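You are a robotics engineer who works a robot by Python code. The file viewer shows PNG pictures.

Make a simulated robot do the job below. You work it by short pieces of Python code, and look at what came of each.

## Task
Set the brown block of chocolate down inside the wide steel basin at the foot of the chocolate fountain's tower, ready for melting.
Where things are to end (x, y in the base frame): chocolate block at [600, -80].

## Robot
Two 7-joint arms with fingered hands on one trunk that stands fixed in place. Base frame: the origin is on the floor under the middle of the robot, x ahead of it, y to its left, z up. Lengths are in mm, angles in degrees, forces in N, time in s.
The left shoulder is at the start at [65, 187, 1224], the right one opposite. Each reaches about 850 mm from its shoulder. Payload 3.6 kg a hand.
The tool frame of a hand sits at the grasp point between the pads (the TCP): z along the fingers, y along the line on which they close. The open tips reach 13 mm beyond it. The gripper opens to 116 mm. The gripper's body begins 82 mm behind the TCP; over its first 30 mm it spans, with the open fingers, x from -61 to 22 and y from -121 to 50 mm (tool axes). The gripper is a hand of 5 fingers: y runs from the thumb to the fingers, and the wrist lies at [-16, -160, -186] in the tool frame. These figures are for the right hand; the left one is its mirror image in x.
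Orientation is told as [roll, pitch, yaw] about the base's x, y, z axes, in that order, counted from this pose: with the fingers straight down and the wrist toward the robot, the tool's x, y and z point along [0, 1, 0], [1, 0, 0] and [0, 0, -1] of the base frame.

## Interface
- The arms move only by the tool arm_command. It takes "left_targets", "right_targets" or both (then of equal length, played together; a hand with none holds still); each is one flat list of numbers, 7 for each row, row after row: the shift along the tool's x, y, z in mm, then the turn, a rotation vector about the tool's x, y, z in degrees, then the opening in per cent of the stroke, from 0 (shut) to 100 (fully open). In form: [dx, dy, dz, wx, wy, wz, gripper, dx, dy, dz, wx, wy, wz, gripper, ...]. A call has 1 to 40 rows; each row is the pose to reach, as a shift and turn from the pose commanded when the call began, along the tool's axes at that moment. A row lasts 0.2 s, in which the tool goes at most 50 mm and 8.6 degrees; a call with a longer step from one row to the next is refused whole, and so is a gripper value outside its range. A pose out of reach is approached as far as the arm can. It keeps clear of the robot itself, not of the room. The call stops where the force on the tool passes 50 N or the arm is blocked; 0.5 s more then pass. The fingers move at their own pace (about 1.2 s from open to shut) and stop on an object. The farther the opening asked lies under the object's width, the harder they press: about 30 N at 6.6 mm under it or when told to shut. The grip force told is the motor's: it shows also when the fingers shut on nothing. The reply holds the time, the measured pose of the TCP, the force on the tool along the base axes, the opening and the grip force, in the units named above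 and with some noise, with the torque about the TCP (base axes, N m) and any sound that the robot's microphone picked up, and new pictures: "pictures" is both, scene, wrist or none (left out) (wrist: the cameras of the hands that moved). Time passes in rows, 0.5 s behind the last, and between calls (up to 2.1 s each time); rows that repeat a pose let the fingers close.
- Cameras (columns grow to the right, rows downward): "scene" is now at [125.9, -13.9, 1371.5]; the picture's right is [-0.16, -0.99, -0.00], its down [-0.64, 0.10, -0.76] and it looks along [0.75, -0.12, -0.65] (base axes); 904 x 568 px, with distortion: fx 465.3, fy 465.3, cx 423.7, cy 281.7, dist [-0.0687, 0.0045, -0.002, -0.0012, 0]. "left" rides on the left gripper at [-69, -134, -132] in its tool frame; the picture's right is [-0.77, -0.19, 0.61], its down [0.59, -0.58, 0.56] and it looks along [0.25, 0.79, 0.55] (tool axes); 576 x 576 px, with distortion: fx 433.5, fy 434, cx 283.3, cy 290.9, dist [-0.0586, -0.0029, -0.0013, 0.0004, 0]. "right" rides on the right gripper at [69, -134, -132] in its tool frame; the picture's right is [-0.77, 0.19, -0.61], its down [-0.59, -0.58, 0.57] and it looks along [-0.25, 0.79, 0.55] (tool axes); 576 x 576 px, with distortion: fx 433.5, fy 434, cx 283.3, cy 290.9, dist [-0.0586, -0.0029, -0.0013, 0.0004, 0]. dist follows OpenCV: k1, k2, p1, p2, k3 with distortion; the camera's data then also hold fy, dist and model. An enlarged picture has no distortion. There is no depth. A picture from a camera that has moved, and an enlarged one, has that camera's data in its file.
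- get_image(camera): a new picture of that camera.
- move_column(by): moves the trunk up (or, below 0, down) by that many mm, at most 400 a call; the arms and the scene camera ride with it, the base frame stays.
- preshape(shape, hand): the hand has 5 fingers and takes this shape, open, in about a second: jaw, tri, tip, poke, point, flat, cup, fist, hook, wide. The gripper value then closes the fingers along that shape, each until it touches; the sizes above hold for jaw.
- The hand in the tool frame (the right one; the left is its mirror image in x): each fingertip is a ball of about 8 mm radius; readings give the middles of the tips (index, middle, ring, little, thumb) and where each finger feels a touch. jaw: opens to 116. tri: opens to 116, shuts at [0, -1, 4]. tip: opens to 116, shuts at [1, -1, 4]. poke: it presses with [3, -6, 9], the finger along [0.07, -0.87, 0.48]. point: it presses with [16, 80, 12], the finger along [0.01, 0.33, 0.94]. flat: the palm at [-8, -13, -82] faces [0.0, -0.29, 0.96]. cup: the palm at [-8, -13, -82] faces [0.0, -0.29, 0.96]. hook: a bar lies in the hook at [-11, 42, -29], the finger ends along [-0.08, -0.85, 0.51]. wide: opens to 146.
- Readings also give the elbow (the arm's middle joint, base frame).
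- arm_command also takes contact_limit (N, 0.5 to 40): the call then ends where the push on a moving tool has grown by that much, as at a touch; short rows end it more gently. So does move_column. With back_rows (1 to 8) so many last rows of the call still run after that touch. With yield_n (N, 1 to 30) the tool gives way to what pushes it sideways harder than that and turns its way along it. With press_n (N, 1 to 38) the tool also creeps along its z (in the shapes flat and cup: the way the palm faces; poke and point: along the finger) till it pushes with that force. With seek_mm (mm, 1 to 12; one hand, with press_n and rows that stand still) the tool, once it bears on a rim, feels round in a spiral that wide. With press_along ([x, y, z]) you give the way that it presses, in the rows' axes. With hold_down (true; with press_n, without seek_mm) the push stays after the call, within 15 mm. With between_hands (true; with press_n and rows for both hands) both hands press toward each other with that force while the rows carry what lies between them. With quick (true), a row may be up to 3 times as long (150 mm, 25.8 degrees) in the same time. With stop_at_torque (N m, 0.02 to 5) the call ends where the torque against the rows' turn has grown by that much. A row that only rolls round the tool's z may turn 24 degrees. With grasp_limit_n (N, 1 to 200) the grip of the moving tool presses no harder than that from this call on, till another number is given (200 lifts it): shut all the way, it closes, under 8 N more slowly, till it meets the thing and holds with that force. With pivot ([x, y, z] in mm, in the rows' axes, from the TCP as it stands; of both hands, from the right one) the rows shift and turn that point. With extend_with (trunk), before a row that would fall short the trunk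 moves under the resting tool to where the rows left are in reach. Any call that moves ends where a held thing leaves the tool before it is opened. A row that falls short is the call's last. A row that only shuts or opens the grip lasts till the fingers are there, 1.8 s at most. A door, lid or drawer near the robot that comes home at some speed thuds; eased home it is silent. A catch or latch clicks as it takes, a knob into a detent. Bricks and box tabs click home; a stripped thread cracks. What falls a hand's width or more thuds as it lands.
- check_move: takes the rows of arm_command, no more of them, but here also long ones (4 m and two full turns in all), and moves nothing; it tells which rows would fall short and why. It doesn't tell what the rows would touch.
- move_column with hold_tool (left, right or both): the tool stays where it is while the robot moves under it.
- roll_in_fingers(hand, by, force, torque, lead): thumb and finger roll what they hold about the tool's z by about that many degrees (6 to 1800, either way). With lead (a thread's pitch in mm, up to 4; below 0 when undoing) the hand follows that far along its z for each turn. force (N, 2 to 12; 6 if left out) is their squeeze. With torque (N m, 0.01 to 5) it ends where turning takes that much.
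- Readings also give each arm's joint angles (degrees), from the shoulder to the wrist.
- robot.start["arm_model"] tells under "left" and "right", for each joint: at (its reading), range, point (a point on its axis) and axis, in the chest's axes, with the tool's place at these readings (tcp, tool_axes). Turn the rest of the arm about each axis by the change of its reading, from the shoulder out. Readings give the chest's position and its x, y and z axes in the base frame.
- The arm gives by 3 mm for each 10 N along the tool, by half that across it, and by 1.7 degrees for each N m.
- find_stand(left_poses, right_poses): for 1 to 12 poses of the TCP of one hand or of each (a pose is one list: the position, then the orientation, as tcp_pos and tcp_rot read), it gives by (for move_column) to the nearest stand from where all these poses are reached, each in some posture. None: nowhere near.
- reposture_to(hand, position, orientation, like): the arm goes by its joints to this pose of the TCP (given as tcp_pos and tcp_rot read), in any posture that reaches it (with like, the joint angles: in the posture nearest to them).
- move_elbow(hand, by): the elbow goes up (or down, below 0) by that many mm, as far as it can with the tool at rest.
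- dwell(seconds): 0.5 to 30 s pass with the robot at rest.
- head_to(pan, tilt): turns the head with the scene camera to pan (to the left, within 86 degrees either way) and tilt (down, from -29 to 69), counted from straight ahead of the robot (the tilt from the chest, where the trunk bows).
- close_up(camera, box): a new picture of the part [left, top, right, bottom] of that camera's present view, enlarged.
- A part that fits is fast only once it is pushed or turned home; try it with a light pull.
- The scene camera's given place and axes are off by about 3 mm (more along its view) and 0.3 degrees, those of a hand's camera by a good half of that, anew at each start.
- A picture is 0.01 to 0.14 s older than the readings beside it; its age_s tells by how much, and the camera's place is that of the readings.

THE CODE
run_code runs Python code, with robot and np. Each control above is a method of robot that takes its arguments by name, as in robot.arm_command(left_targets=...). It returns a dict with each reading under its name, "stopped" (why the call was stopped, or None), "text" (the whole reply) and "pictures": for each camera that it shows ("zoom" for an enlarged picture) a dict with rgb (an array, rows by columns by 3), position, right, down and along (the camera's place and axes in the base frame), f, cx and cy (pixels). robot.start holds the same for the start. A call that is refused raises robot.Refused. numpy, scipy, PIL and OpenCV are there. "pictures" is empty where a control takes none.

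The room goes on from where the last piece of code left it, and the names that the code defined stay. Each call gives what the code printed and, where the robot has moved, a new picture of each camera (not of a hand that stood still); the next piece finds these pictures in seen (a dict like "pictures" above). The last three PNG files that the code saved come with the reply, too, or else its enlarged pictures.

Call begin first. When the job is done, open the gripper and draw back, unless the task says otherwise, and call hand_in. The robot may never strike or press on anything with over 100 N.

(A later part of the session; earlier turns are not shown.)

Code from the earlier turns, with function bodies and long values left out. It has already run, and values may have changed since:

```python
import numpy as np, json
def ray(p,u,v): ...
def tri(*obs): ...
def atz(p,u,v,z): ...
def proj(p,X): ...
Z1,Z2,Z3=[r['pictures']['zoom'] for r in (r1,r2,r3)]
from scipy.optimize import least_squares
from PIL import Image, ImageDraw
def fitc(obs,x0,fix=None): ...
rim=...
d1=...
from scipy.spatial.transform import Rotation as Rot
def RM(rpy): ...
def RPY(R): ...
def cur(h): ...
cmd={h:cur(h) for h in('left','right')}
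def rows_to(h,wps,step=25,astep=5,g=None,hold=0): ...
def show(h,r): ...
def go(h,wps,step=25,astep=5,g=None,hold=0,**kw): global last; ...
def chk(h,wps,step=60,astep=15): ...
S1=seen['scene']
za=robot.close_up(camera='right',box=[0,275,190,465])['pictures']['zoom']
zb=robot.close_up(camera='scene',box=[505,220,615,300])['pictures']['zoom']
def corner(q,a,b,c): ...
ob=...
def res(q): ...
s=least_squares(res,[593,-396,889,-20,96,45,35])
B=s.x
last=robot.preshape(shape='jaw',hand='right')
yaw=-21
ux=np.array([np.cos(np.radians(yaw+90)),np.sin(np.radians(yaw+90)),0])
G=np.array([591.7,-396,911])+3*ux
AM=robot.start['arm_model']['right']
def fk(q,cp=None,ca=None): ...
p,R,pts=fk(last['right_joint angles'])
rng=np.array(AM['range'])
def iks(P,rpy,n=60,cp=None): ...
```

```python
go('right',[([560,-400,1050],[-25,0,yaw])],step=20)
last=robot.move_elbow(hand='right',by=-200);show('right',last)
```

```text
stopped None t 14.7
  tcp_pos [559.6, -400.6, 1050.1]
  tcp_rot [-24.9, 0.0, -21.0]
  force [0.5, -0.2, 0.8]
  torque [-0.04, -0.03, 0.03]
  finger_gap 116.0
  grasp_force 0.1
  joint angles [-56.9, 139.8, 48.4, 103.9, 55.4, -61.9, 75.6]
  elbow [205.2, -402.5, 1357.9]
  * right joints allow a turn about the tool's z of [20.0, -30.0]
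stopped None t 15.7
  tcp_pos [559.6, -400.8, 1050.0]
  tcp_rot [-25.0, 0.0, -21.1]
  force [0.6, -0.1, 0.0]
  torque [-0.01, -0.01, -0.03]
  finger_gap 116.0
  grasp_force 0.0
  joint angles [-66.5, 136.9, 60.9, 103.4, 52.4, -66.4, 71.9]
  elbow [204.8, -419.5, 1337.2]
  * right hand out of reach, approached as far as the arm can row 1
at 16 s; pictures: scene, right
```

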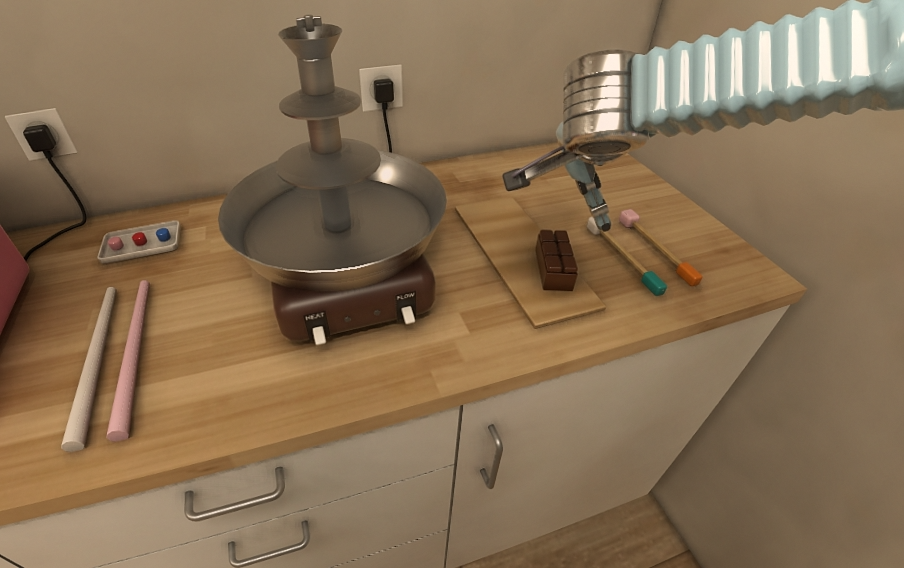

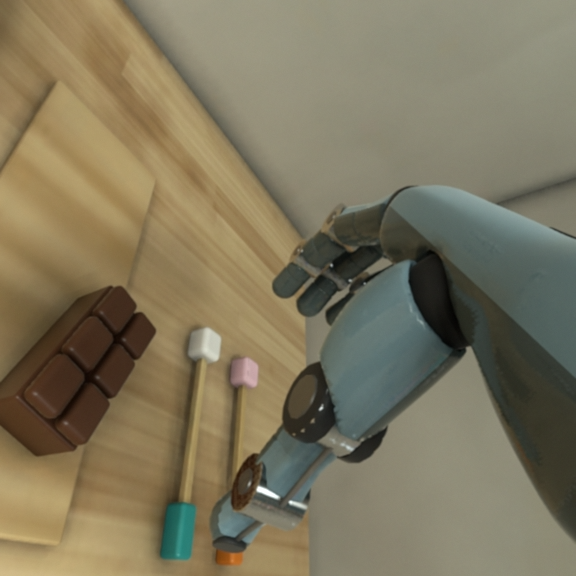

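```python
print('counter right end',atz(S1,805,290,880),atz(S1,606,137,880))
q0=np.array(last['right_joint angles'])
def iknear(P,rpy,qn):
    Q=RM(rpy)
    def f(q):
        p,R,_=fk(q);return np.r_[p-P,Rot.from_matrix(Q.T@R).as_rotvec()*300,(q-qn)*0.02]
    return least_squares(f,np.clip(qn,rng[:,0]+1,rng[:,1]-1),bounds=(rng[:,0],rng[:,1])).x
Pt=np.array([560,-400,1080.])
q1=iknear(Pt,[-25,0,yaw],np.array([65,70,-55,105,30,-85,60.]));print(q1.round(0))
for s_ in np.linspace(0,1,9):
    p,R,pts=fk(q0+(q1-q0)*s_);print(p.round(0),RPY(R).round(0),'elbow',pts[3].round(0),'wrist',pts[5].round(0))
```

```text
counter right end [ 428.5 -776.6  880. ] [1009.1 -787.1  880. ]
[ 65.  83. -52. 112.  43. -89.  54.]
[ 560. -399. 1050.] [-25.  -0. -21.] elbow [ 204. -418. 1337.] wrist [ 434. -282. 1225.]
[ 538. -479. 1114.] [-29.  -6. -28.] elbow [ 162. -434. 1359.] wrist [ 415. -329. 1266.]
[ 502. -541. 1151.] [-29. -10. -35.] elbow [ 122. -452. 1359.] wrist [ 392. -372. 1291.]
[ 470. -581. 1155.] [-27. -10. -40.] elbow [  93. -470. 1341.] wrist [ 371. -405. 1296.]
[ 454. -593. 1134.] [-24.  -8. -43.] elbow [  81. -485. 1311.] wrist [ 363. -422. 1286.]
[ 462. -577. 1104.] [-22.  -5. -42.] elbow [  90. -494. 1277.] wrist [ 369. -419. 1268.]
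[ 488. -534. 1078.] [-21.  -2. -38.] elbow [ 118. -495. 1249.] wrist [ 389. -393. 1253.]
[ 525. -472. 1069.] [-22.   0. -30.] elbow [ 160. -485. 1235.] wrist [ 414. -346. 1248.]
[ 560. -400. 1080.] [-25.  -0. -21.] elbow [ 209. -465. 1240.] wrist [ 434. -283. 1256.]
at 16 s; pictures: none, as the robot has not moved
```

```python
go('right',[([545,-375,1090],[-25,0,yaw])],step=20)
q0=np.array(last['right_joint angles'])
Pt=np.array([550,-385,1080.])
q1=iknear(Pt,[-25,0,yaw],np.array([62,70,-50,105,30,-85,60.]));print(q1.round(0))
sw=np.array([fk(q0+(q1-q0)*s_)[0] for s_ in np.linspace(0,1,15)]);print(sw.min(0),sw.max(0))
if sw[:,1].min()>-610 and sw[:,2].min()>1020:
    last=robot.reposture_to(hand='right',position=[float(x) for x in Pt],orientation=[-25,0,yaw],like=[float(x) for x in q1]);show('right',last)
    cmd['right']=(Pt,RM([-25,0,yaw]))
```

```text
stopped None t 16.7
  tcp_pos [543.3, -375.0, 1090.8]
  tcp_rot [-25.0, -0.1, -21.1]
  force [-0.6, 0.2, -0.4]
  torque [0.01, -0.01, -0.01]
  finger_gap 116.0
  grasp_force 0.0
  joint angles [-53.5, 137.0, 54.4, 108.5, 59.1, -70.0, 71.8]
  elbow [192.4, -410.3, 1364.1]
  * right joints allow a turn about the tool's z of [20.0, -80.0]
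[ 62.  81. -47. 115.  42. -93.  54.]
[ 452.62262922 -560.55812783 1073.33023996] [ 550.00178217 -375.02615572 1165.27386689]
stopped None t 20.6
  tcp_pos [551.3, -384.9, 1080.6]
  tcp_rot [-25.0, -0.1, -21.1]
  force [0.8, 0.5, 0.0]
  torque [-0.03, -0.01, -0.02]
  finger_gap 116.0
  grasp_force 0.0
  joint angles [60.0, 79.7, -44.0, 115.0, 40.7, -94.7, 53.2]
  elbow [212.4, -463.1, 1221.4]
at 21 s; pictures: scene, right
```

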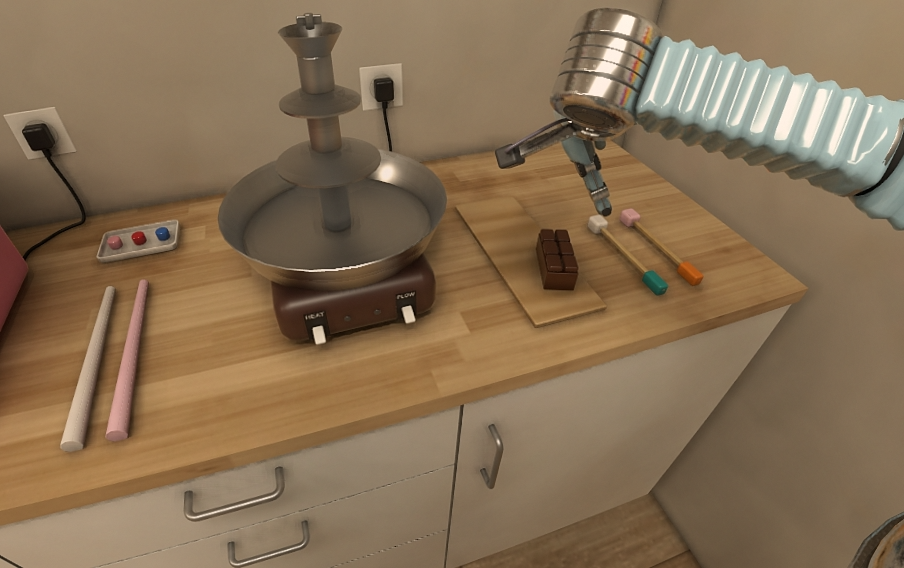

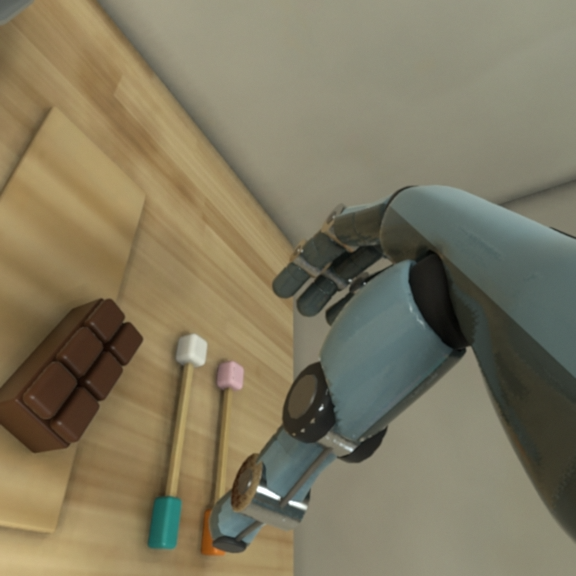

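```python
chk('right',[(G+[0,0,50],[-25,0,yaw]),(G,[-25,0,yaw]),(G+[0,0,150],[-25,0,yaw]),([520,-330,1090],[-25,0,35]),([500,-200,1090],[-25,0,90]),([545,-80,1090],[-25,0,90]),([601,-80,998],[-25,0,90])])
go('right',[(G+[0,0,90],[-25,0,yaw]),(G+[0,0,45],[-25,0,yaw])],step=20,hold=2)
def overlay(p,pts,name,lines=()):
    im=Image.fromarray(np.asarray(p['rgb']).astype(np.uint8));d=ImageDraw.Draw(im)
    uv=proj(p,np.array(pts))
    for u,v in uv:d.ellipse([u-2,v-2,u+2,v+2],fill=(0,255,0))
    for a,b in lines:d.line([*uv[a],*uv[b]],fill=(0,255,0))
    im.save(name)
cs=[(a,b,c) for a in(-1,1) for b in(-1,1) for c in (0,1)]
ed_=[(i,j) for i in range(8) for j in range(i) if sum(x!=y for x,y in zip(cs[i],cs[j]))==1]
Ra=robot.get_image(camera='right')['pictures']['right']
overlay(Ra,[corner(B,*c) for c in cs],'ov.png',ed_)
```

```text
every row is in reach
right fingertips at the last pose, as now bent (base frame): [[595.0, -14.0, 990.0], [612.0, -14.0, 998.0], [625.0, -13.0, 1009.0], [632.0, -14.0, 1035.0], [603.0, -146.0, 994.0]]
stopped None t 22.6
  tcp_pos [592.0, -393.0, 955.6]
  tcp_rot [-24.9, -0.1, -21.2]
  force [0.2, 0.3, 0.8]
  torque [0.03, 0.0, 0.02]
  finger_gap 116.0
  grasp_force 0.0
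  joint angles [52.2, 69.5, -52.0, 102.3, 26.5, -82.4, 57.6]
  elbow [233.1, -445.0, 1157.5]
  * left_mean force [-0.33, 0.17, 0.39]
  * right_mean force [0.41, -0.17, -0.24]
  * right joints allow a turn about the tool's z of [80.0, -90.0]
at 23 s; pictures: scene, right, ov.png
```

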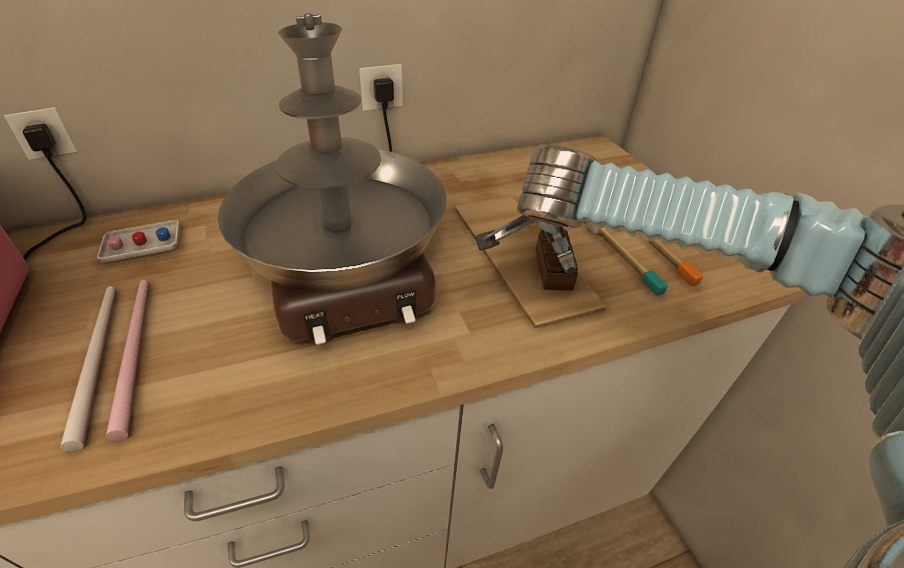

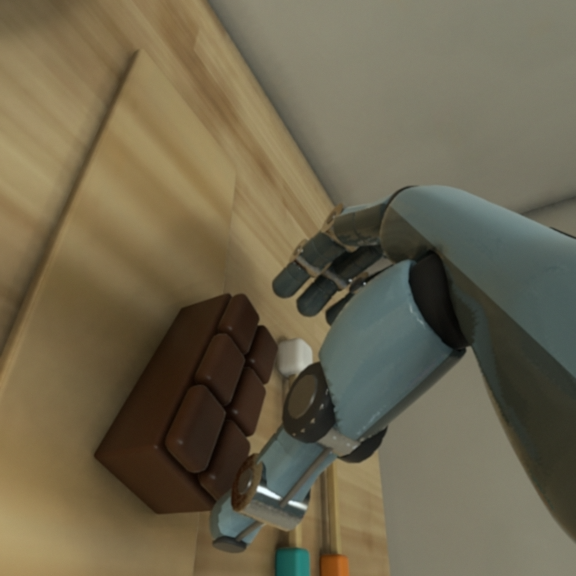

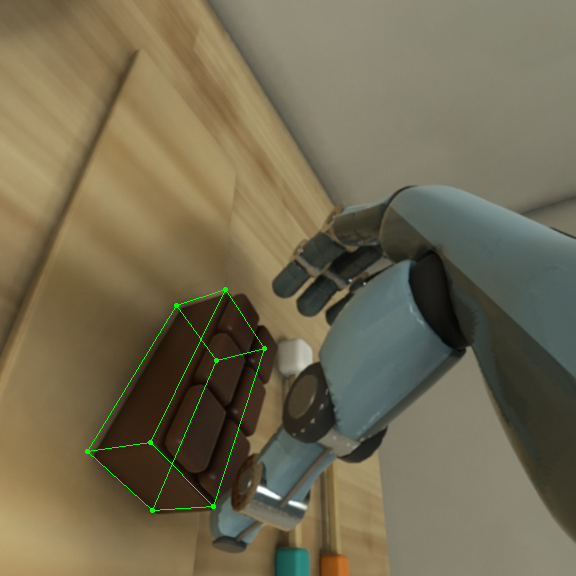

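```python
go('right',[(G,[-25,0,yaw])],step=5,hold=2,contact_limit=4)
```

```text
stopped None t 25.0
  tcp_pos [592.7, -394.1, 911.7]
  tcp_rot [-24.9, -0.1, -21.2]
  force [-0.6, 0.1, -0.1]
  torque [0.09, -0.04, 0.02]
  finger_gap 116.0
  grasp_force 0.1
  joint angles [49.7, 66.8, -55.0, 99.4, 22.3, -79.1, 60.8]
  elbow [232.4, -438.9, 1137.1]
  * left_mean force [0.1, 0.14, -0.03]
  * right_mean force [-0.4, -0.02, 0.55]
  * right_touch [None, None, None, None, [4.0, -48.9, -28.5]]
  * right joints allow a turn about the tool's z of [70.0, -90.0]
at 25 s; pictures: scene, right
```

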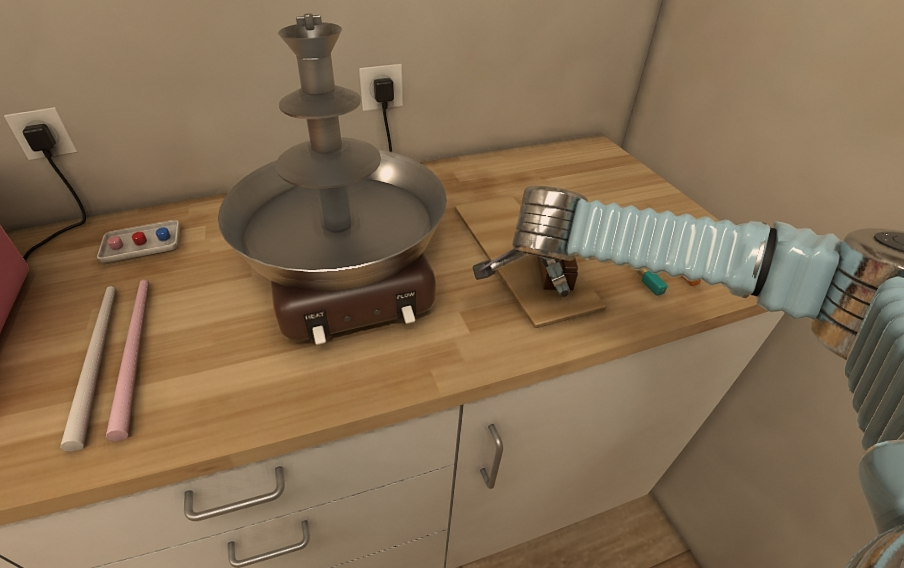

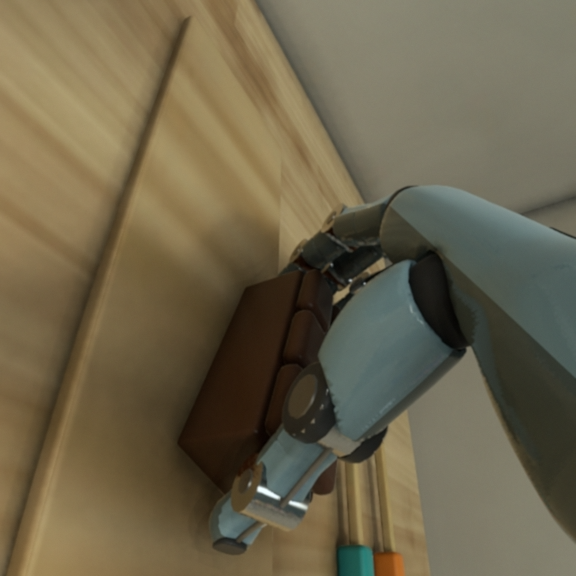

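```python
uy=np.array([np.cos(np.radians(yaw)),np.sin(np.radians(yaw)),0])
G2=G+[0,0,4]-1.0*uy
go('right',[(G2,[-25,0,yaw])],step=5,hold=1)
go('right',[(G2,[-25,0,yaw])],g=80,hold=4,grasp_limit_n=18)
print(last['right_fingertips'])
Ra=robot.get_image(camera='right')['pictures']['right']
overlay(Ra,[corner(B,*c) for c in cs],'ov.png',ed_)
```

```text
stopped None t 25.7
  tcp_pos [590.9, -392.8, 913.9]
  tcp_rot [-24.9, -0.1, -21.2]
  force [-0.4, -0.4, 0.3]
  torque [-0.03, 0.03, 0.0]
  finger_gap 116.0
  grasp_force 0.1
  joint angles [49.8, 67.1, -54.8, 99.9, 22.5, -79.5, 60.8]
  elbow [232.4, -441.9, 1140.6]
  * right joints allow a turn about the tool's z of [70.0, -90.0]
stopped None t 27.3
  tcp_pos [591.7, -392.7, 915.4]
  tcp_rot [-25.0, -0.4, -21.2]
  force [-0.3, -0.9, 0.1]
  torque [-0.06, -0.07, 0.03]
  finger_gap 101.2
  grasp_force 18.0
  joint angles [49.8, 67.0, -54.8, 100.0, 22.3, -79.6, 60.9]
  elbow [232.4, -441.9, 1140.6]
  * left_mean force [0.07, 0.17, 0.13]
  * right_mean force [-0.66, 0.09, 0.73]
  * right_touch [[9.1, 55.0, 3.8], [-10.1, 55.3, 4.8], [-25.5, 53.9, 1.9], None, [3.0, -43.4, -23.3]]
  * right joints allow a turn about the tool's z of [70.0, -90.0]
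[[8.4, 60.1, 4.6], [-9.4, 59.5, 5.1], [-27.9, 58.5, -0.3], [-44.1, 55.7, -16.2], [0.0, -55.9, 5.5]]
at 27 s; pictures: scene, right, ov.png
```

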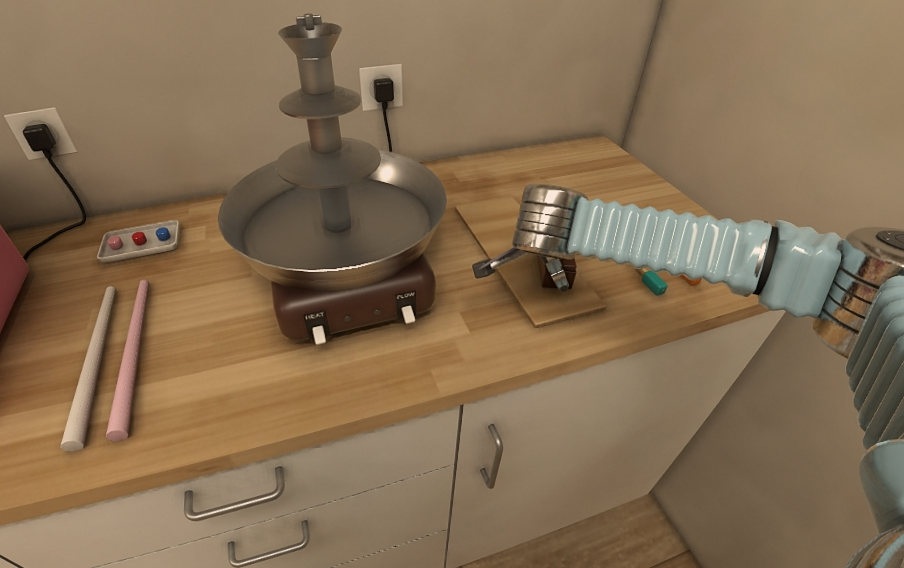

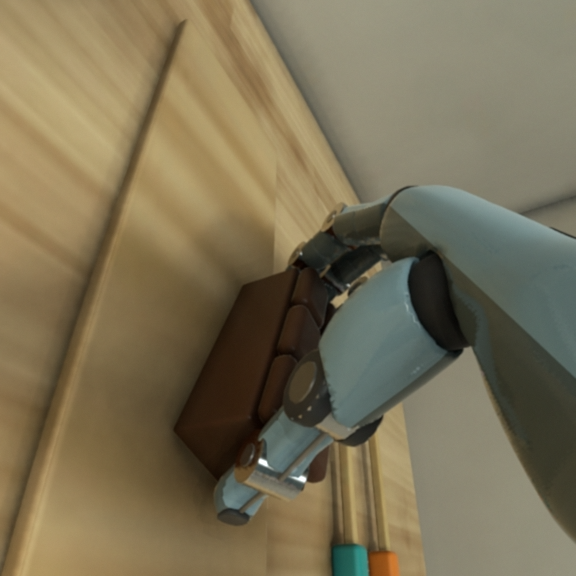

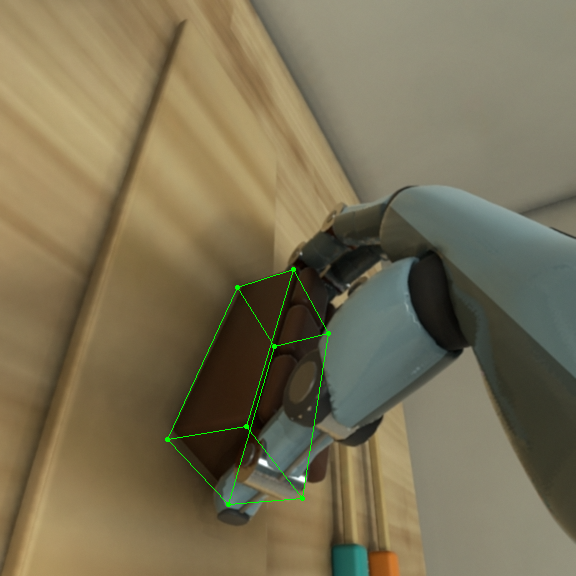

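```python
Rg=Ra
go('right',[(G2+[0,0,15],[-25,0,yaw])],step=4,hold=5)
print(last['right_fingertips'])
zc=robot.close_up(camera='right',box=[130,240,430,540])['pictures']['zoom']
zd=robot.close_up(camera='scene',box=[500,225,620,320])['pictures']['zoom']
```

```text
stopped None t 29.2
  tcp_pos [592.0, -393.6, 928.9]
  tcp_rot [-24.9, -0.1, -21.2]
  force [0.2, 0.2, -2.4]
  torque [0.0, -0.01, 0.0]
  finger_gap 101.2
  grasp_force 17.8
  joint angles [50.7, 68.1, -53.8, 101.0, 24.0, -80.6, 59.7]
  elbow [231.7, -443.9, 1146.2]
  * left_mean force [-0.18, 0.12, -0.23]
  * right_mean force [0.11, -0.11, -2.76]
  * right_touch [[9.0, 55.2, 4.9], [-10.1, 53.8, 4.7], [-25.9, 54.2, 2.3], None, [3.2, -42.9, -23.3]]
  * right joints allow a turn about the tool's z of [80.0, -90.0]
[[8.8, 58.6, 5.5], [-9.4, 59.5, 5.1], [-27.9, 58.5, -0.3], [-44.1, 55.7, -16.2], [0.0, -55.9, 5.5]]
at 29 s; pictures: scene, right, 051_zoom.png, 052_zoom.png
```

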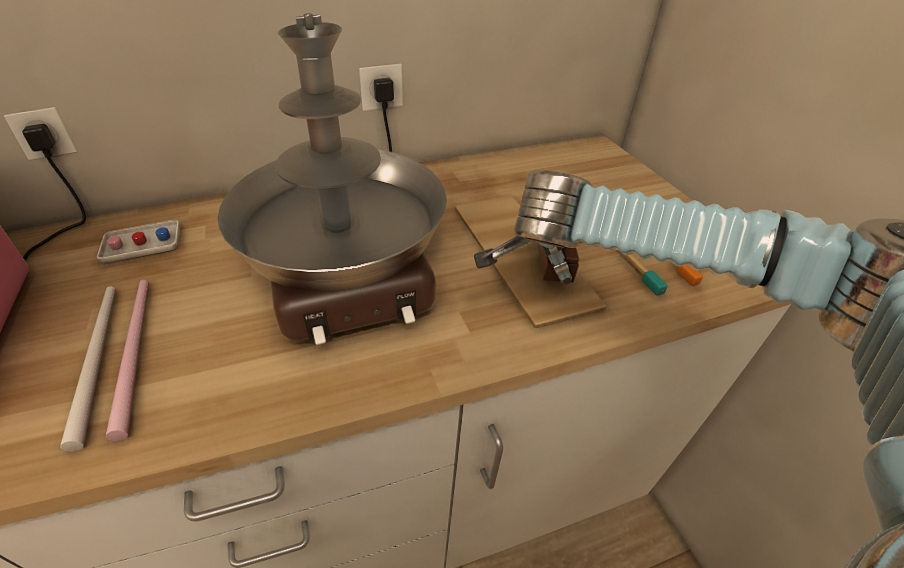

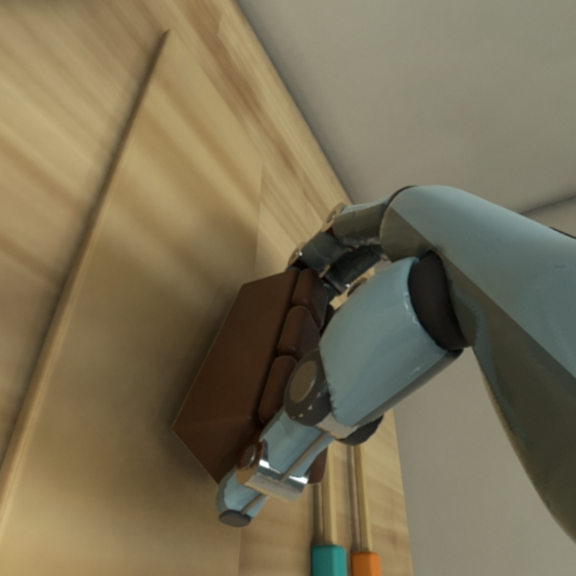

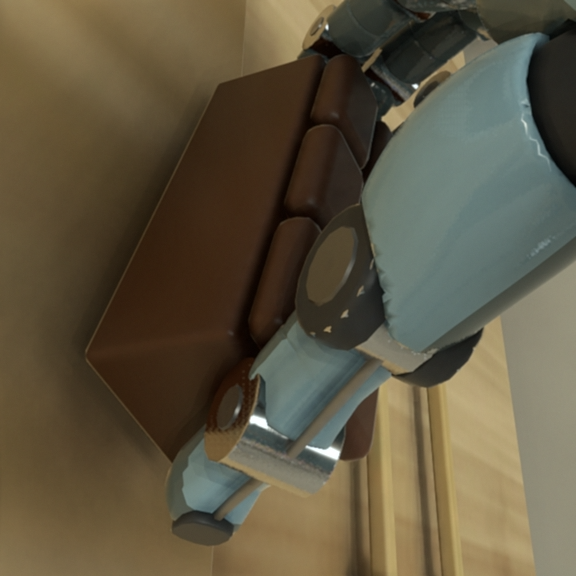

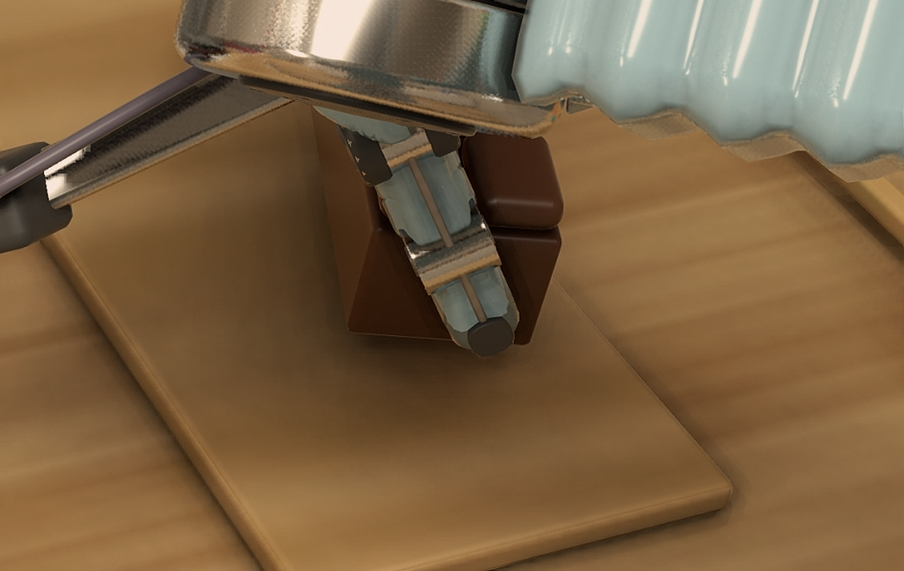

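```python
ob2=[(zc,(-1,1,0),(84,357)),(zc,(1,1,0),(219,83)),(zc,(1,1,1),(323,54)),(zc,(-1,1,1),(233,334)),(zd,(-1,1,0),(347,332)),(zd,(-1,-1,0),(529,346)),(zd,(-1,-1,1),(563,238)),(zd,(-1,1,1),(374,229))]
def cor6(q,c): return q[:3]+Rot.from_euler('xyz',q[3:],degrees=True).apply([c[0]*49.1,c[1]*22.7,c[2]*34.8])
def fit6(ob,q0):
    s=least_squares(lambda q:np.concatenate([(proj(p,cor6(q,c))[0]-uv)*np.linalg.norm(cor6(q,c)-p['position'])/p['f'] for p,c,uv in ob]),q0);print(s.x.round(1),np.abs(s.fun).max().round(1));return s.x
q=fit6(ob2,np.array([595,-397,904,0,0,-21.]))
p,R=cur('right');Bt=R.T@(q[:3]-p);print('block bottom centre in tool',Bt, 'offset base',q[:3]-p)
a=robot.get_image(camera='right')['pictures']['right']['rgb']
last=robot.dwell(seconds=8);show('right',last);print(last['right_fingertips'])
b=robot.get_image(camera='right')['pictures']['right']['rgb']
Image.fromarray(np.hstack([a[240:540,130:430],b[240:540,130:430],np.clip(np.abs(a.astype(int)-b)*4,0,255).astype(np.uint8)[240:540,130:430]])).save('d.png')
```

```text
[ 594.4 -394.9  906.3    1.1   -0.   -22.6] 0.7
block bottom centre in tool [ 9.22981704  2.68280848 20.61859253] offset base [  2.42614181  -1.27280679 -22.58333768]
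stopped None t 37.2
  tcp_pos [592.0, -393.6, 928.9]
  tcp_rot [-24.9, -0.1, -21.2]
  force [-1.0, 0.1, -2.4]
  torque [-0.01, 0.0, -0.02]
  finger_gap 101.2
  grasp_force 18.2
  joint angles [50.7, 68.1, -53.8, 101.0, 24.0, -80.6, 59.7]
  elbow [231.7, -443.9, 1146.2]
  * left_mean force [0.02, 0.02, 0.07]
  * right_mean force [0.14, -0.05, -2.51]
  * right_touch [[7.3, 53.9, 5.0], [-10.3, 53.8, 4.4], [-26.2, 52.8, 1.6], None, [3.2, -44.0, -23.8]]
[[7.8, 58.4, 4.7], [-9.7, 58.0, 5.2], [-27.5, 57.5, -0.4], [-44.1, 55.7, -16.2], [0.3, -57.4, 6.6]]
at 37 s; pictures: scene, d.png
```

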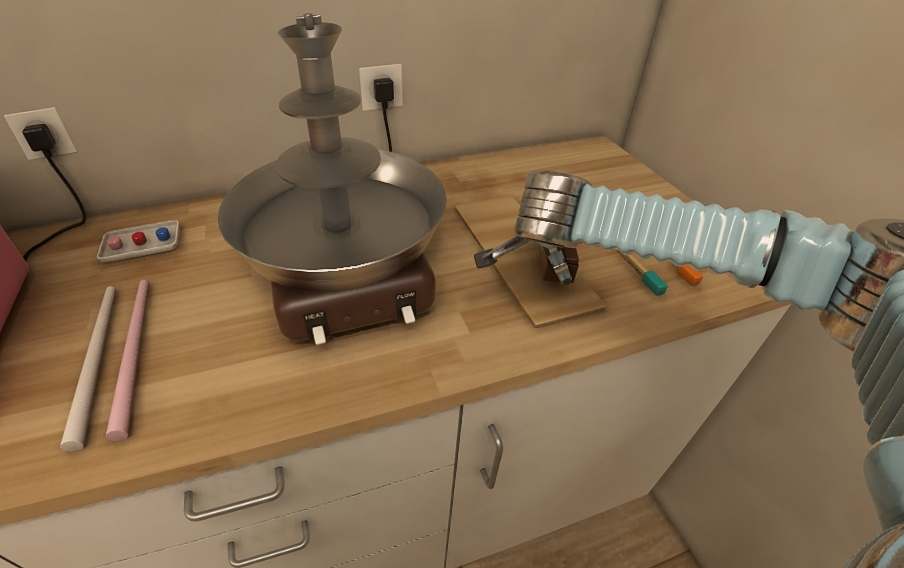

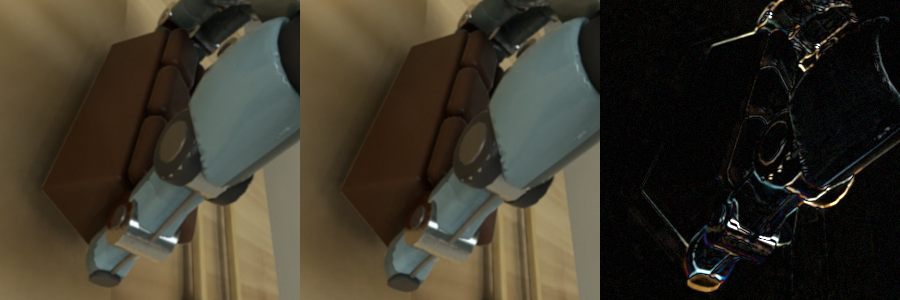

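```python
FC=np.array([699,-79.5])
def seg(a,b,r,n=8): return [(np.array(a)+(np.array(b)-np.array(a))*t,r) for t in np.linspace(0,1,n)]
hand={'little':seg((-50,5,-88),(-47,40,-55),11)+seg((-47,40,-55),(-44,62,-18),9),
'palm':seg((-50,-60,-125),(-50,10,-90),12)+seg((-50,-40,-90),(-50,10,-90),12),
'ring':seg((-28,50,-50),(-28,63,0),9),'index':seg((10,50,-50),(9,63,5),9),
'thumb':seg((0,-63,5),(0,-60,-25),11)+seg((0,-60,-25),(0,-65,-60),15)+seg((0,-65,-60),(0,-75,-100),22),'cam':[(np.array([69,-134,-132.]),30)]}
def dseg(P,a,b):
    a=np.array(a,float);b=np.array(b,float);t=np.clip((P-a)@(b-a)/((b-a)@(b-a)),0,1);return np.linalg.norm(P-a-t*(b-a))
prof={'wall':((135,976),(158,1019)),'d1':((70,1075),(20,1092)),'d2':((50,1156),(20,1168)),'tw':((20,976),(20,1250))}
def clear(P,rpy):
    R=RM(rpy);out={}
    c0=P+R@Bt;t=np.radians(rpy[2]-1.4)
    blk=[(c0+np.array([a*49*np.cos(t)-b*22.7*np.sin(t),a*49*np.sin(t)+b*22.7*np.cos(t),h]),0) for a in(-1,0,1) for b in(-1,1) for h in(0,20,43)]
    for n,pts in list({k:[(P+R@x,r) for x,r in v] for k,v in hand.items()}.items())+[('block',blk)]:
        d=[(dseg(np.array([np.hypot(*(x[:2]-FC)),x[2]]),*s)-r,k) for x,r in pts for k,s in prof.items()]
        m=min(d)
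        if m[0]<35: out[n]=(int(round(m[0])),m[1])
    return out
for P in ([580,-330,1075],[560,-240,1075],[555,-160,1075],[555,-82,1075],[570,-82,1064],[583,-82,1050],[592,-82,1037],[598,-82,1025],[601,-82,1012],[603,-82,1000]): print(P,clear(np.array(P,float),[-25,0,91]))
go('right',[(G2+[0,0,150],[-25,0,yaw])],step=15,hold=1)
w=[([575,-370,1075],[-25,0,35]),([555,-300,1075],[-25,0,91])]
chk('right',w+[([555,-82,1075],[-25,0,91]),([583,-82,1050],[-25,0,91]),([603,-82,998],[-25,0,91])],step=30,astep=8)
```

```text
[580, -330, 1075] {}
[560, -240, 1075] {'block': (33, 'wall')}
[555, -160, 1075] {}
[555, -82, 1075] {'block': (34, 'wall')}
[570, -82, 1064] {'index': (29, 'wall'), 'thumb': (33, 'wall'), 'block': (22, 'wall')}
[583, -82, 1050] {'little': (26, 'd1'), 'ring': (33, 'd1'), 'index': (22, 'wall'), 'thumb': (27, 'wall'), 'block': (14, 'wall')}
[592, -82, 1037] {'little': (17, 'd1'), 'ring': (29, 'd1'), 'index': (21, 'wall'), 'thumb': (26, 'wall'), 'block': (15, 'wall')}
[598, -82, 1025] {'little': (12, 'd1'), 'ring': (27, 'd1'), 'index': (20, 'wall'), 'thumb': (25, 'wall'), 'block': (14, 'wall')}
[601, -82, 1012] {'little': (8, 'd1'), 'palm': (33, 'd1'), 'ring': (27, 'd1'), 'index': (16, 'wall'), 'thumb': (21, 'wall'), 'block': (11, 'wall')}
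[603, -82, 1000] {'little': (4, 'd1'), 'palm': (21, 'd1'), 'ring': (30, 'd1'), 'index': (12, 'wall'), 'thumb': (17, 'wall'), 'block': (7, 'wall')}
stopped None t 39.4
  tcp_pos [590.6, -392.8, 1064.2]
  tcp_rot [-24.9, 0.0, -21.2]
  force [-0.6, -0.1, -3.5]
  torque [-0.03, 0.02, -0.02]
  finger_gap 101.2
  grasp_force 18.0
  joint angles [61.2, 74.0, -46.5, 104.7, 36.9, -90.2, 49.6]
  elbow [236.4, -449.0, 1205.7]
  * right_touch [[8.5, 52.9, 5.3], [-9.5, 52.4, 4.1], [-26.3, 52.7, 2.1], None, [2.4, -43.7, -22.5]]
  * right joints allow a turn about the tool's z of [90.0, -90.0]
every row is in reach
right fingertips at the last pose, as now bent (base frame): [[597.0, -23.0, 990.0], [613.0, -23.0, 998.0], [627.0, -24.0, 1010.0], [635.0, -26.0, 1031.0], [607.0, -140.0, 993.0]]
at 39 s; pictures: scene, right
```

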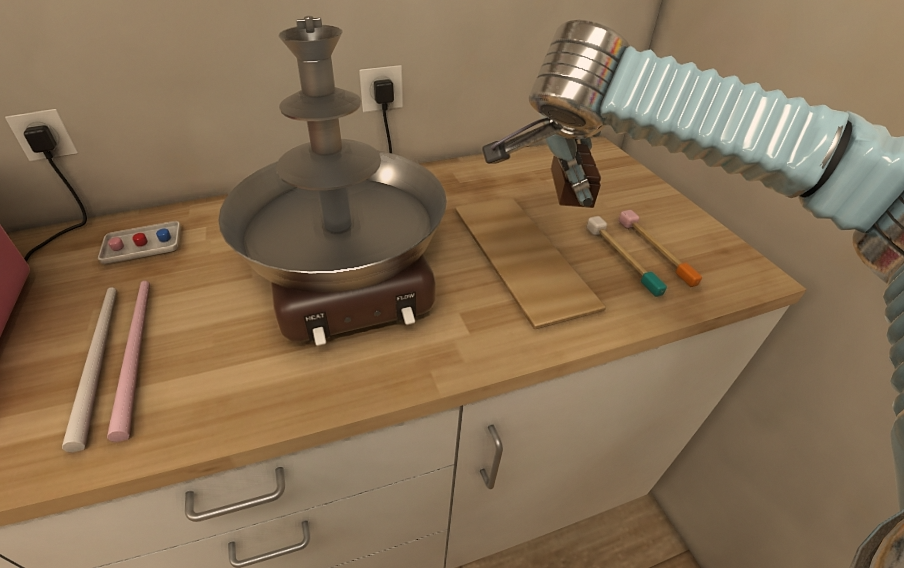

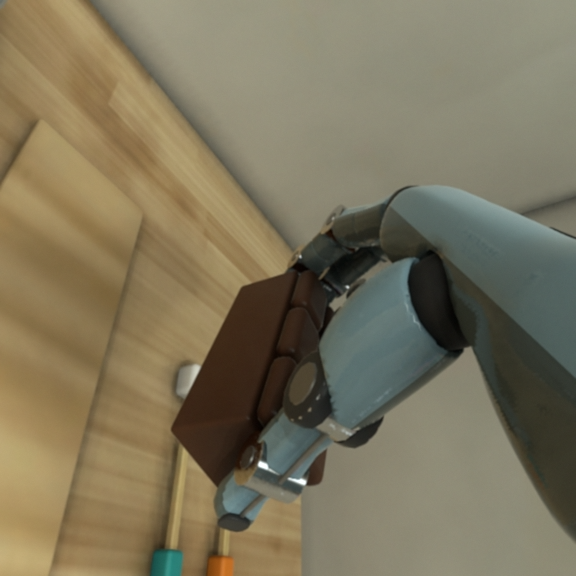

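```python
go('right',w,step=15,astep=3.5,hold=2)
```

```text
stopped None t 46.4
  tcp_pos [555.2, -298.7, 1075.6]
  tcp_rot [-25.1, 0.0, 90.9]
  force [0.1, 0.1, -1.8]
  torque [-0.01, -0.02, 0.03]
  finger_gap 101.6
  grasp_force 18.2
  joint angles [53.7, 78.5, -35.3, 75.2, 131.9, -75.2, -97.3]
  elbow [205.3, -465.3, 1205.3]
  * left_mean force [0.06, 0.01, -0.13]
  * right_mean force [-0.35, -0.12, -2.38]
  * right_touch [[8.6, 54.4, 5.7], [-10.3, 54.3, 5.1], [-26.7, 52.2, 1.5], None, [2.6, -43.3, -22.5]]
  * right joints allow a turn about the tool's z of [50.0, -110.0]
at 46 s; pictures: scene, right
```

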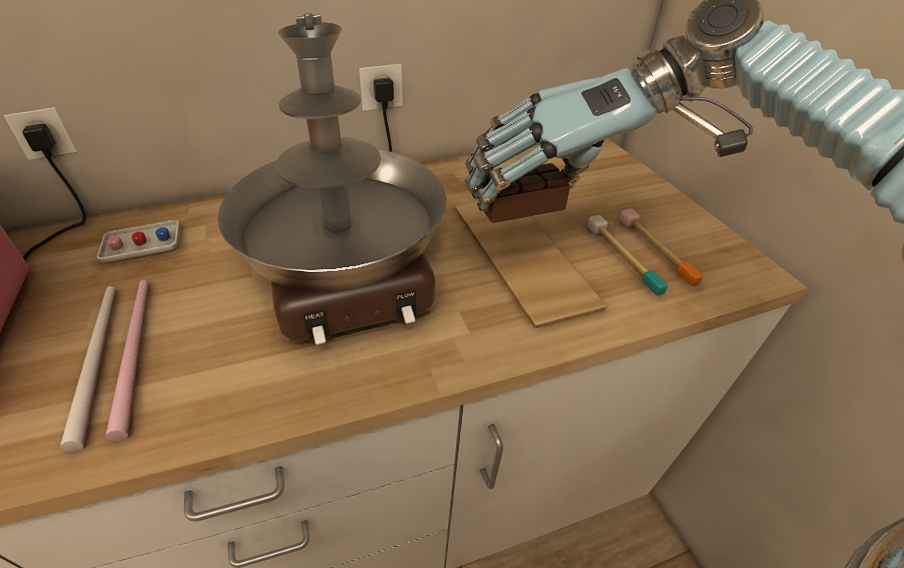

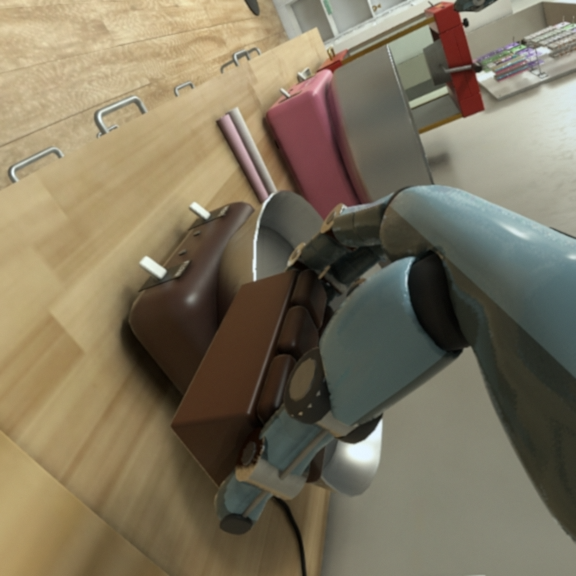

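```python
O=[-25,0,91]
go('right',[([555,-82,1075],O)],step=15,hold=1)
go('right',[([583,-82,1050],O)],step=5,hold=2,contact_limit=3)
ze=robot.close_up(camera='scene',box=[210,90,470,300])['pictures']['zoom']
```

```text
stopped None t 50.1
  tcp_pos [555.8, -81.8, 1073.6]
  tcp_rot [-25.1, 0.0, 90.9]
  force [-0.9, -0.2, -2.5]
  torque [-0.04, -0.01, -0.04]
  finger_gap 100.5
  grasp_force 18.4
  joint angles [64.9, 65.7, -45.5, 98.9, 111.1, -54.2, -63.3]
  elbow [271.7, -419.6, 1193.0]
  * right_touch [[9.2, 53.4, 4.9], [-9.7, 52.7, 5.2], [-26.3, 51.9, 1.8], None, [4.4, -44.2, -23.0]]
  * right joints allow a turn about the tool's z of [20.0, -140.0]
stopped None t 52.2
  tcp_pos [584.2, -81.1, 1050.4]
  tcp_rot [-25.1, 0.0, 90.9]
  force [0.4, 0.5, -2.1]
  torque [-0.02, -0.01, 0.01]
  finger_gap 100.2
  grasp_force 18.6
  joint angles [64.7, 60.6, -46.4, 91.0, 110.4, -55.1, -68.6]
  elbow [286.3, -403.9, 1179.8]
  * left_mean force [-0.37, -0.22, -0.39]
  * right_mean force [0.75, 0.1, -2.35]
  * right_touch [[8.8, 53.1, 4.8], [-10.0, 52.8, 4.3], [-26.9, 51.2, 1.2], None, [2.9, -45.3, -22.1]]
  * right joints allow a turn about the tool's z of [20.0, -120.0]
at 52 s; pictures: scene, right, 065_zoom.png
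```

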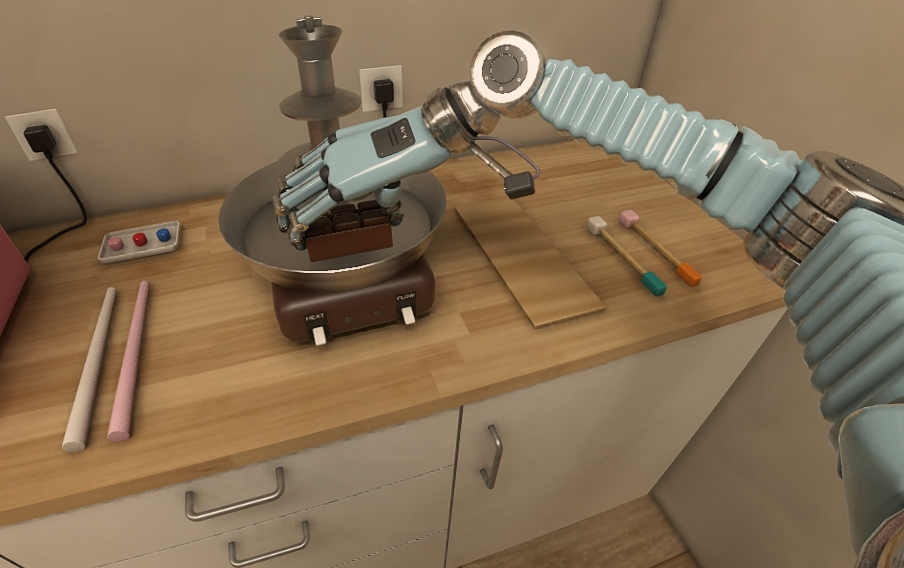

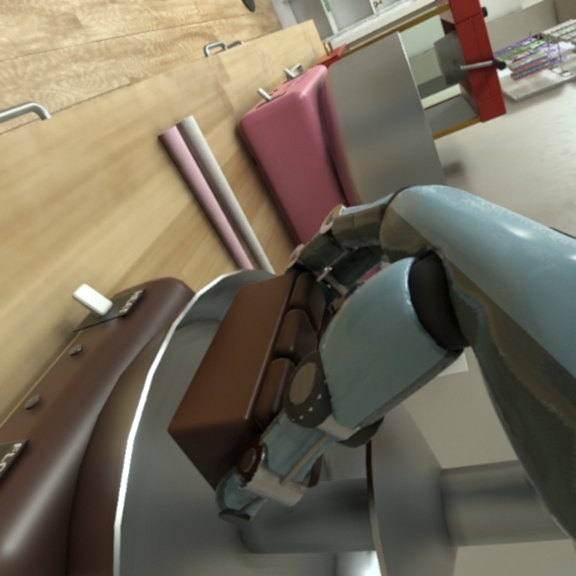

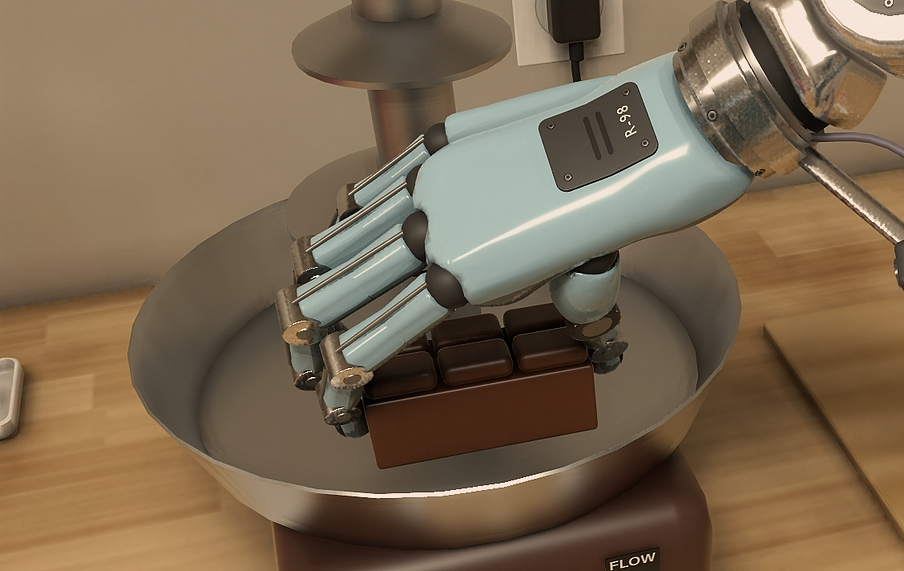

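```python
Rn=seen['right']
print('rim',fitc(rim+[(Rn,[(116,560),(123,480),(143,398),(172,327),(221,277)]*2)],[690,-80,1030,160]))
print('disc1',fitc(d1+[(Rn,[(369,447),(372,500),(382,570)]*2)],[690,-80,1090,70]))
q=fit6([(Rn,(-1,1,0),(168,431)),(Rn,(1,1,0),(239,287)),(Rn,(1,1,1),(295,273)),(ze,(1,1,0),(379,469)),(ze,(-1,1,0),(598,428)),(ze,(-1,1,1),(594,365)),(ze,(1,1,1),(365,404))],np.array([584,-80,1027,0,0,90.]))
go('right',[([592,-81.5,1037],O),([598,-81.5,1025],O),([600,-81.5,1010],O)],step=4,hold=2,contact_limit=2.5)
ze=robot.close_up(camera='scene',box=[210,110,470,310])['pictures']['zoom']
```

```text
rim (array([ 699.6,  -79.9, 1017.9,  158.6]), np.float64(4.9))
disc1 (array([ 703.3,  -79.7, 1074.1,   70.9]), np.float64(2.2))
[ 5.8340e+02 -7.9300e+01  1.0225e+03  2.6000e+00  4.0000e-01  8.9100e+01] 1.3
stopped None t 55.2
  tcp_pos [598.7, -80.3, 1010.9]
  tcp_rot [-25.1, 0.0, 90.9]
  force [0.1, 0.1, -2.2]
  torque [0.0, 0.01, 0.01]
  finger_gap 101.3
  grasp_force 17.9
  joint angles [63.2, 57.3, -48.4, 85.9, 110.5, -53.3, -73.9]
  elbow [291.0, -392.3, 1160.1]
  * left_mean force [0.07, 0.08, 0.02]
  * right_mean force [-0.17, -0.21, -3.12]
  * right_touch [[8.9, 55.2, 5.5], [-9.3, 55.7, 5.2], [-28.5, 52.2, 0.5], None, [2.9, -43.5, -22.2]]
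  * right joints allow a turn about the tool's z of [20.0, -70.0]
at 55 s; pictures: scene, right, 068_zoom.png
```

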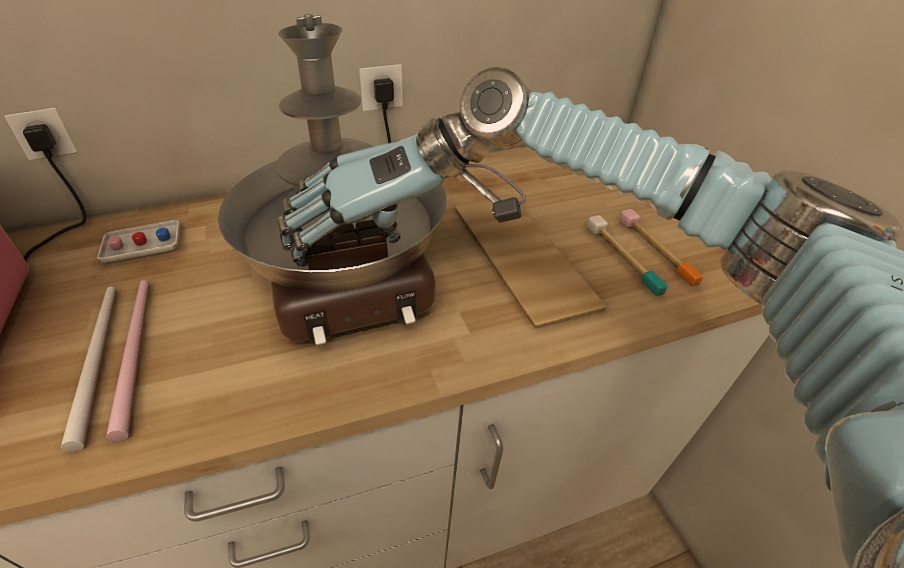

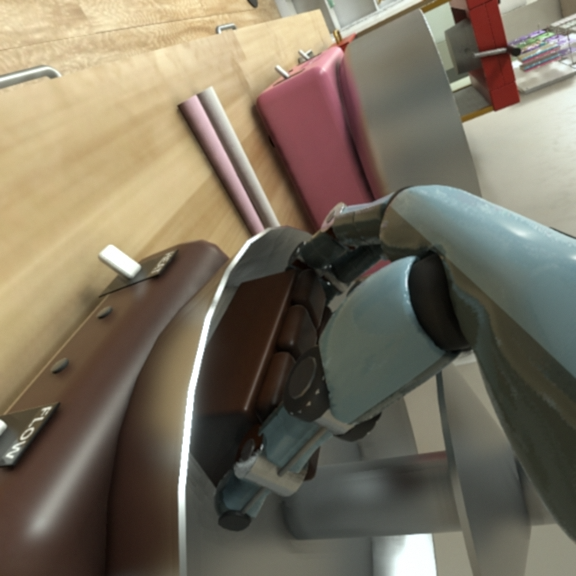

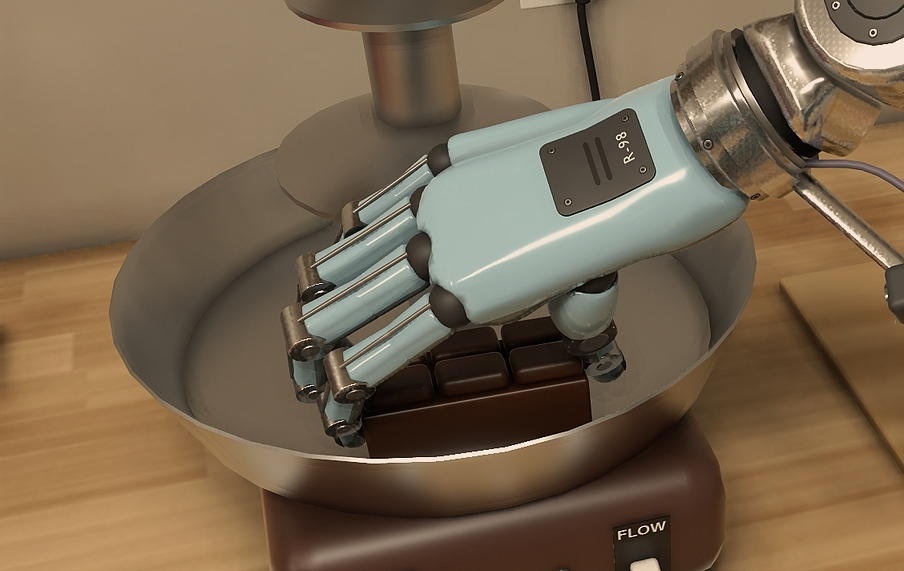

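```python
go('right',[([601.5,-81.5,1006],O),([601.5,-81.5,994],O)],step=1.2,contact_limit=3)
last=robot.dwell(seconds=0.6);show('right',last)
```

```text
!! off target / stopped
stopped stopped in row 13 (right hand): the force on the tool changed by as much as was asked; the commanded pose now lies on the row's line, as far along as the tool got t 58.4
  tcp_pos [602.4, -81.9, 998.2]
  tcp_rot [-25.3, -0.3, 90.9]
  force [-0.9, -0.2, -0.8]
  torque [0.09, -0.05, 0.0]
  finger_gap 100.5
  grasp_force 18.4
  joint angles [61.7, 56.6, -48.1, 85.3, 110.2, -52.6, -75.3]
  elbow [292.2, -394.5, 1152.1]
  * right_touch [[8.6, 53.1, 4.8], [-9.6, 54.5, 4.5], [-27.0, 51.7, 0.7], None, [2.8, -43.7, -21.6]]
  * right joints allow a turn about the tool's z of [20.0, -70.0]
  * stopped in row 13 (right hand) the force on the tool changed by as much as was asked; the commanded pose now lies on the row's line, as far along as the tool got
stopped None t 59.0
  tcp_pos [602.0, -81.4, 998.5]
  tcp_rot [-25.2, 0.0, 90.8]
  force [-0.4, -0.8, -1.0]
  torque [0.1, -0.04, 0.03]
  finger_gap 100.4
  grasp_force 18.6
  joint angles [62.1, 56.6, -48.4, 85.4, 109.9, -52.8, -74.8]
  elbow [293.7, -393.8, 1151.7]
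  * left_mean force [0.2, 0.09, 0.04]
  * right_mean force [0.12, -0.05, -0.67]
  * right_touch [[8.8, 53.0, 4.6], [-9.1, 52.3, 5.3], [-27.2, 50.1, 0.2], None, [2.9, -44.6, -21.3]]
at 59 s; pictures: scene, right
```

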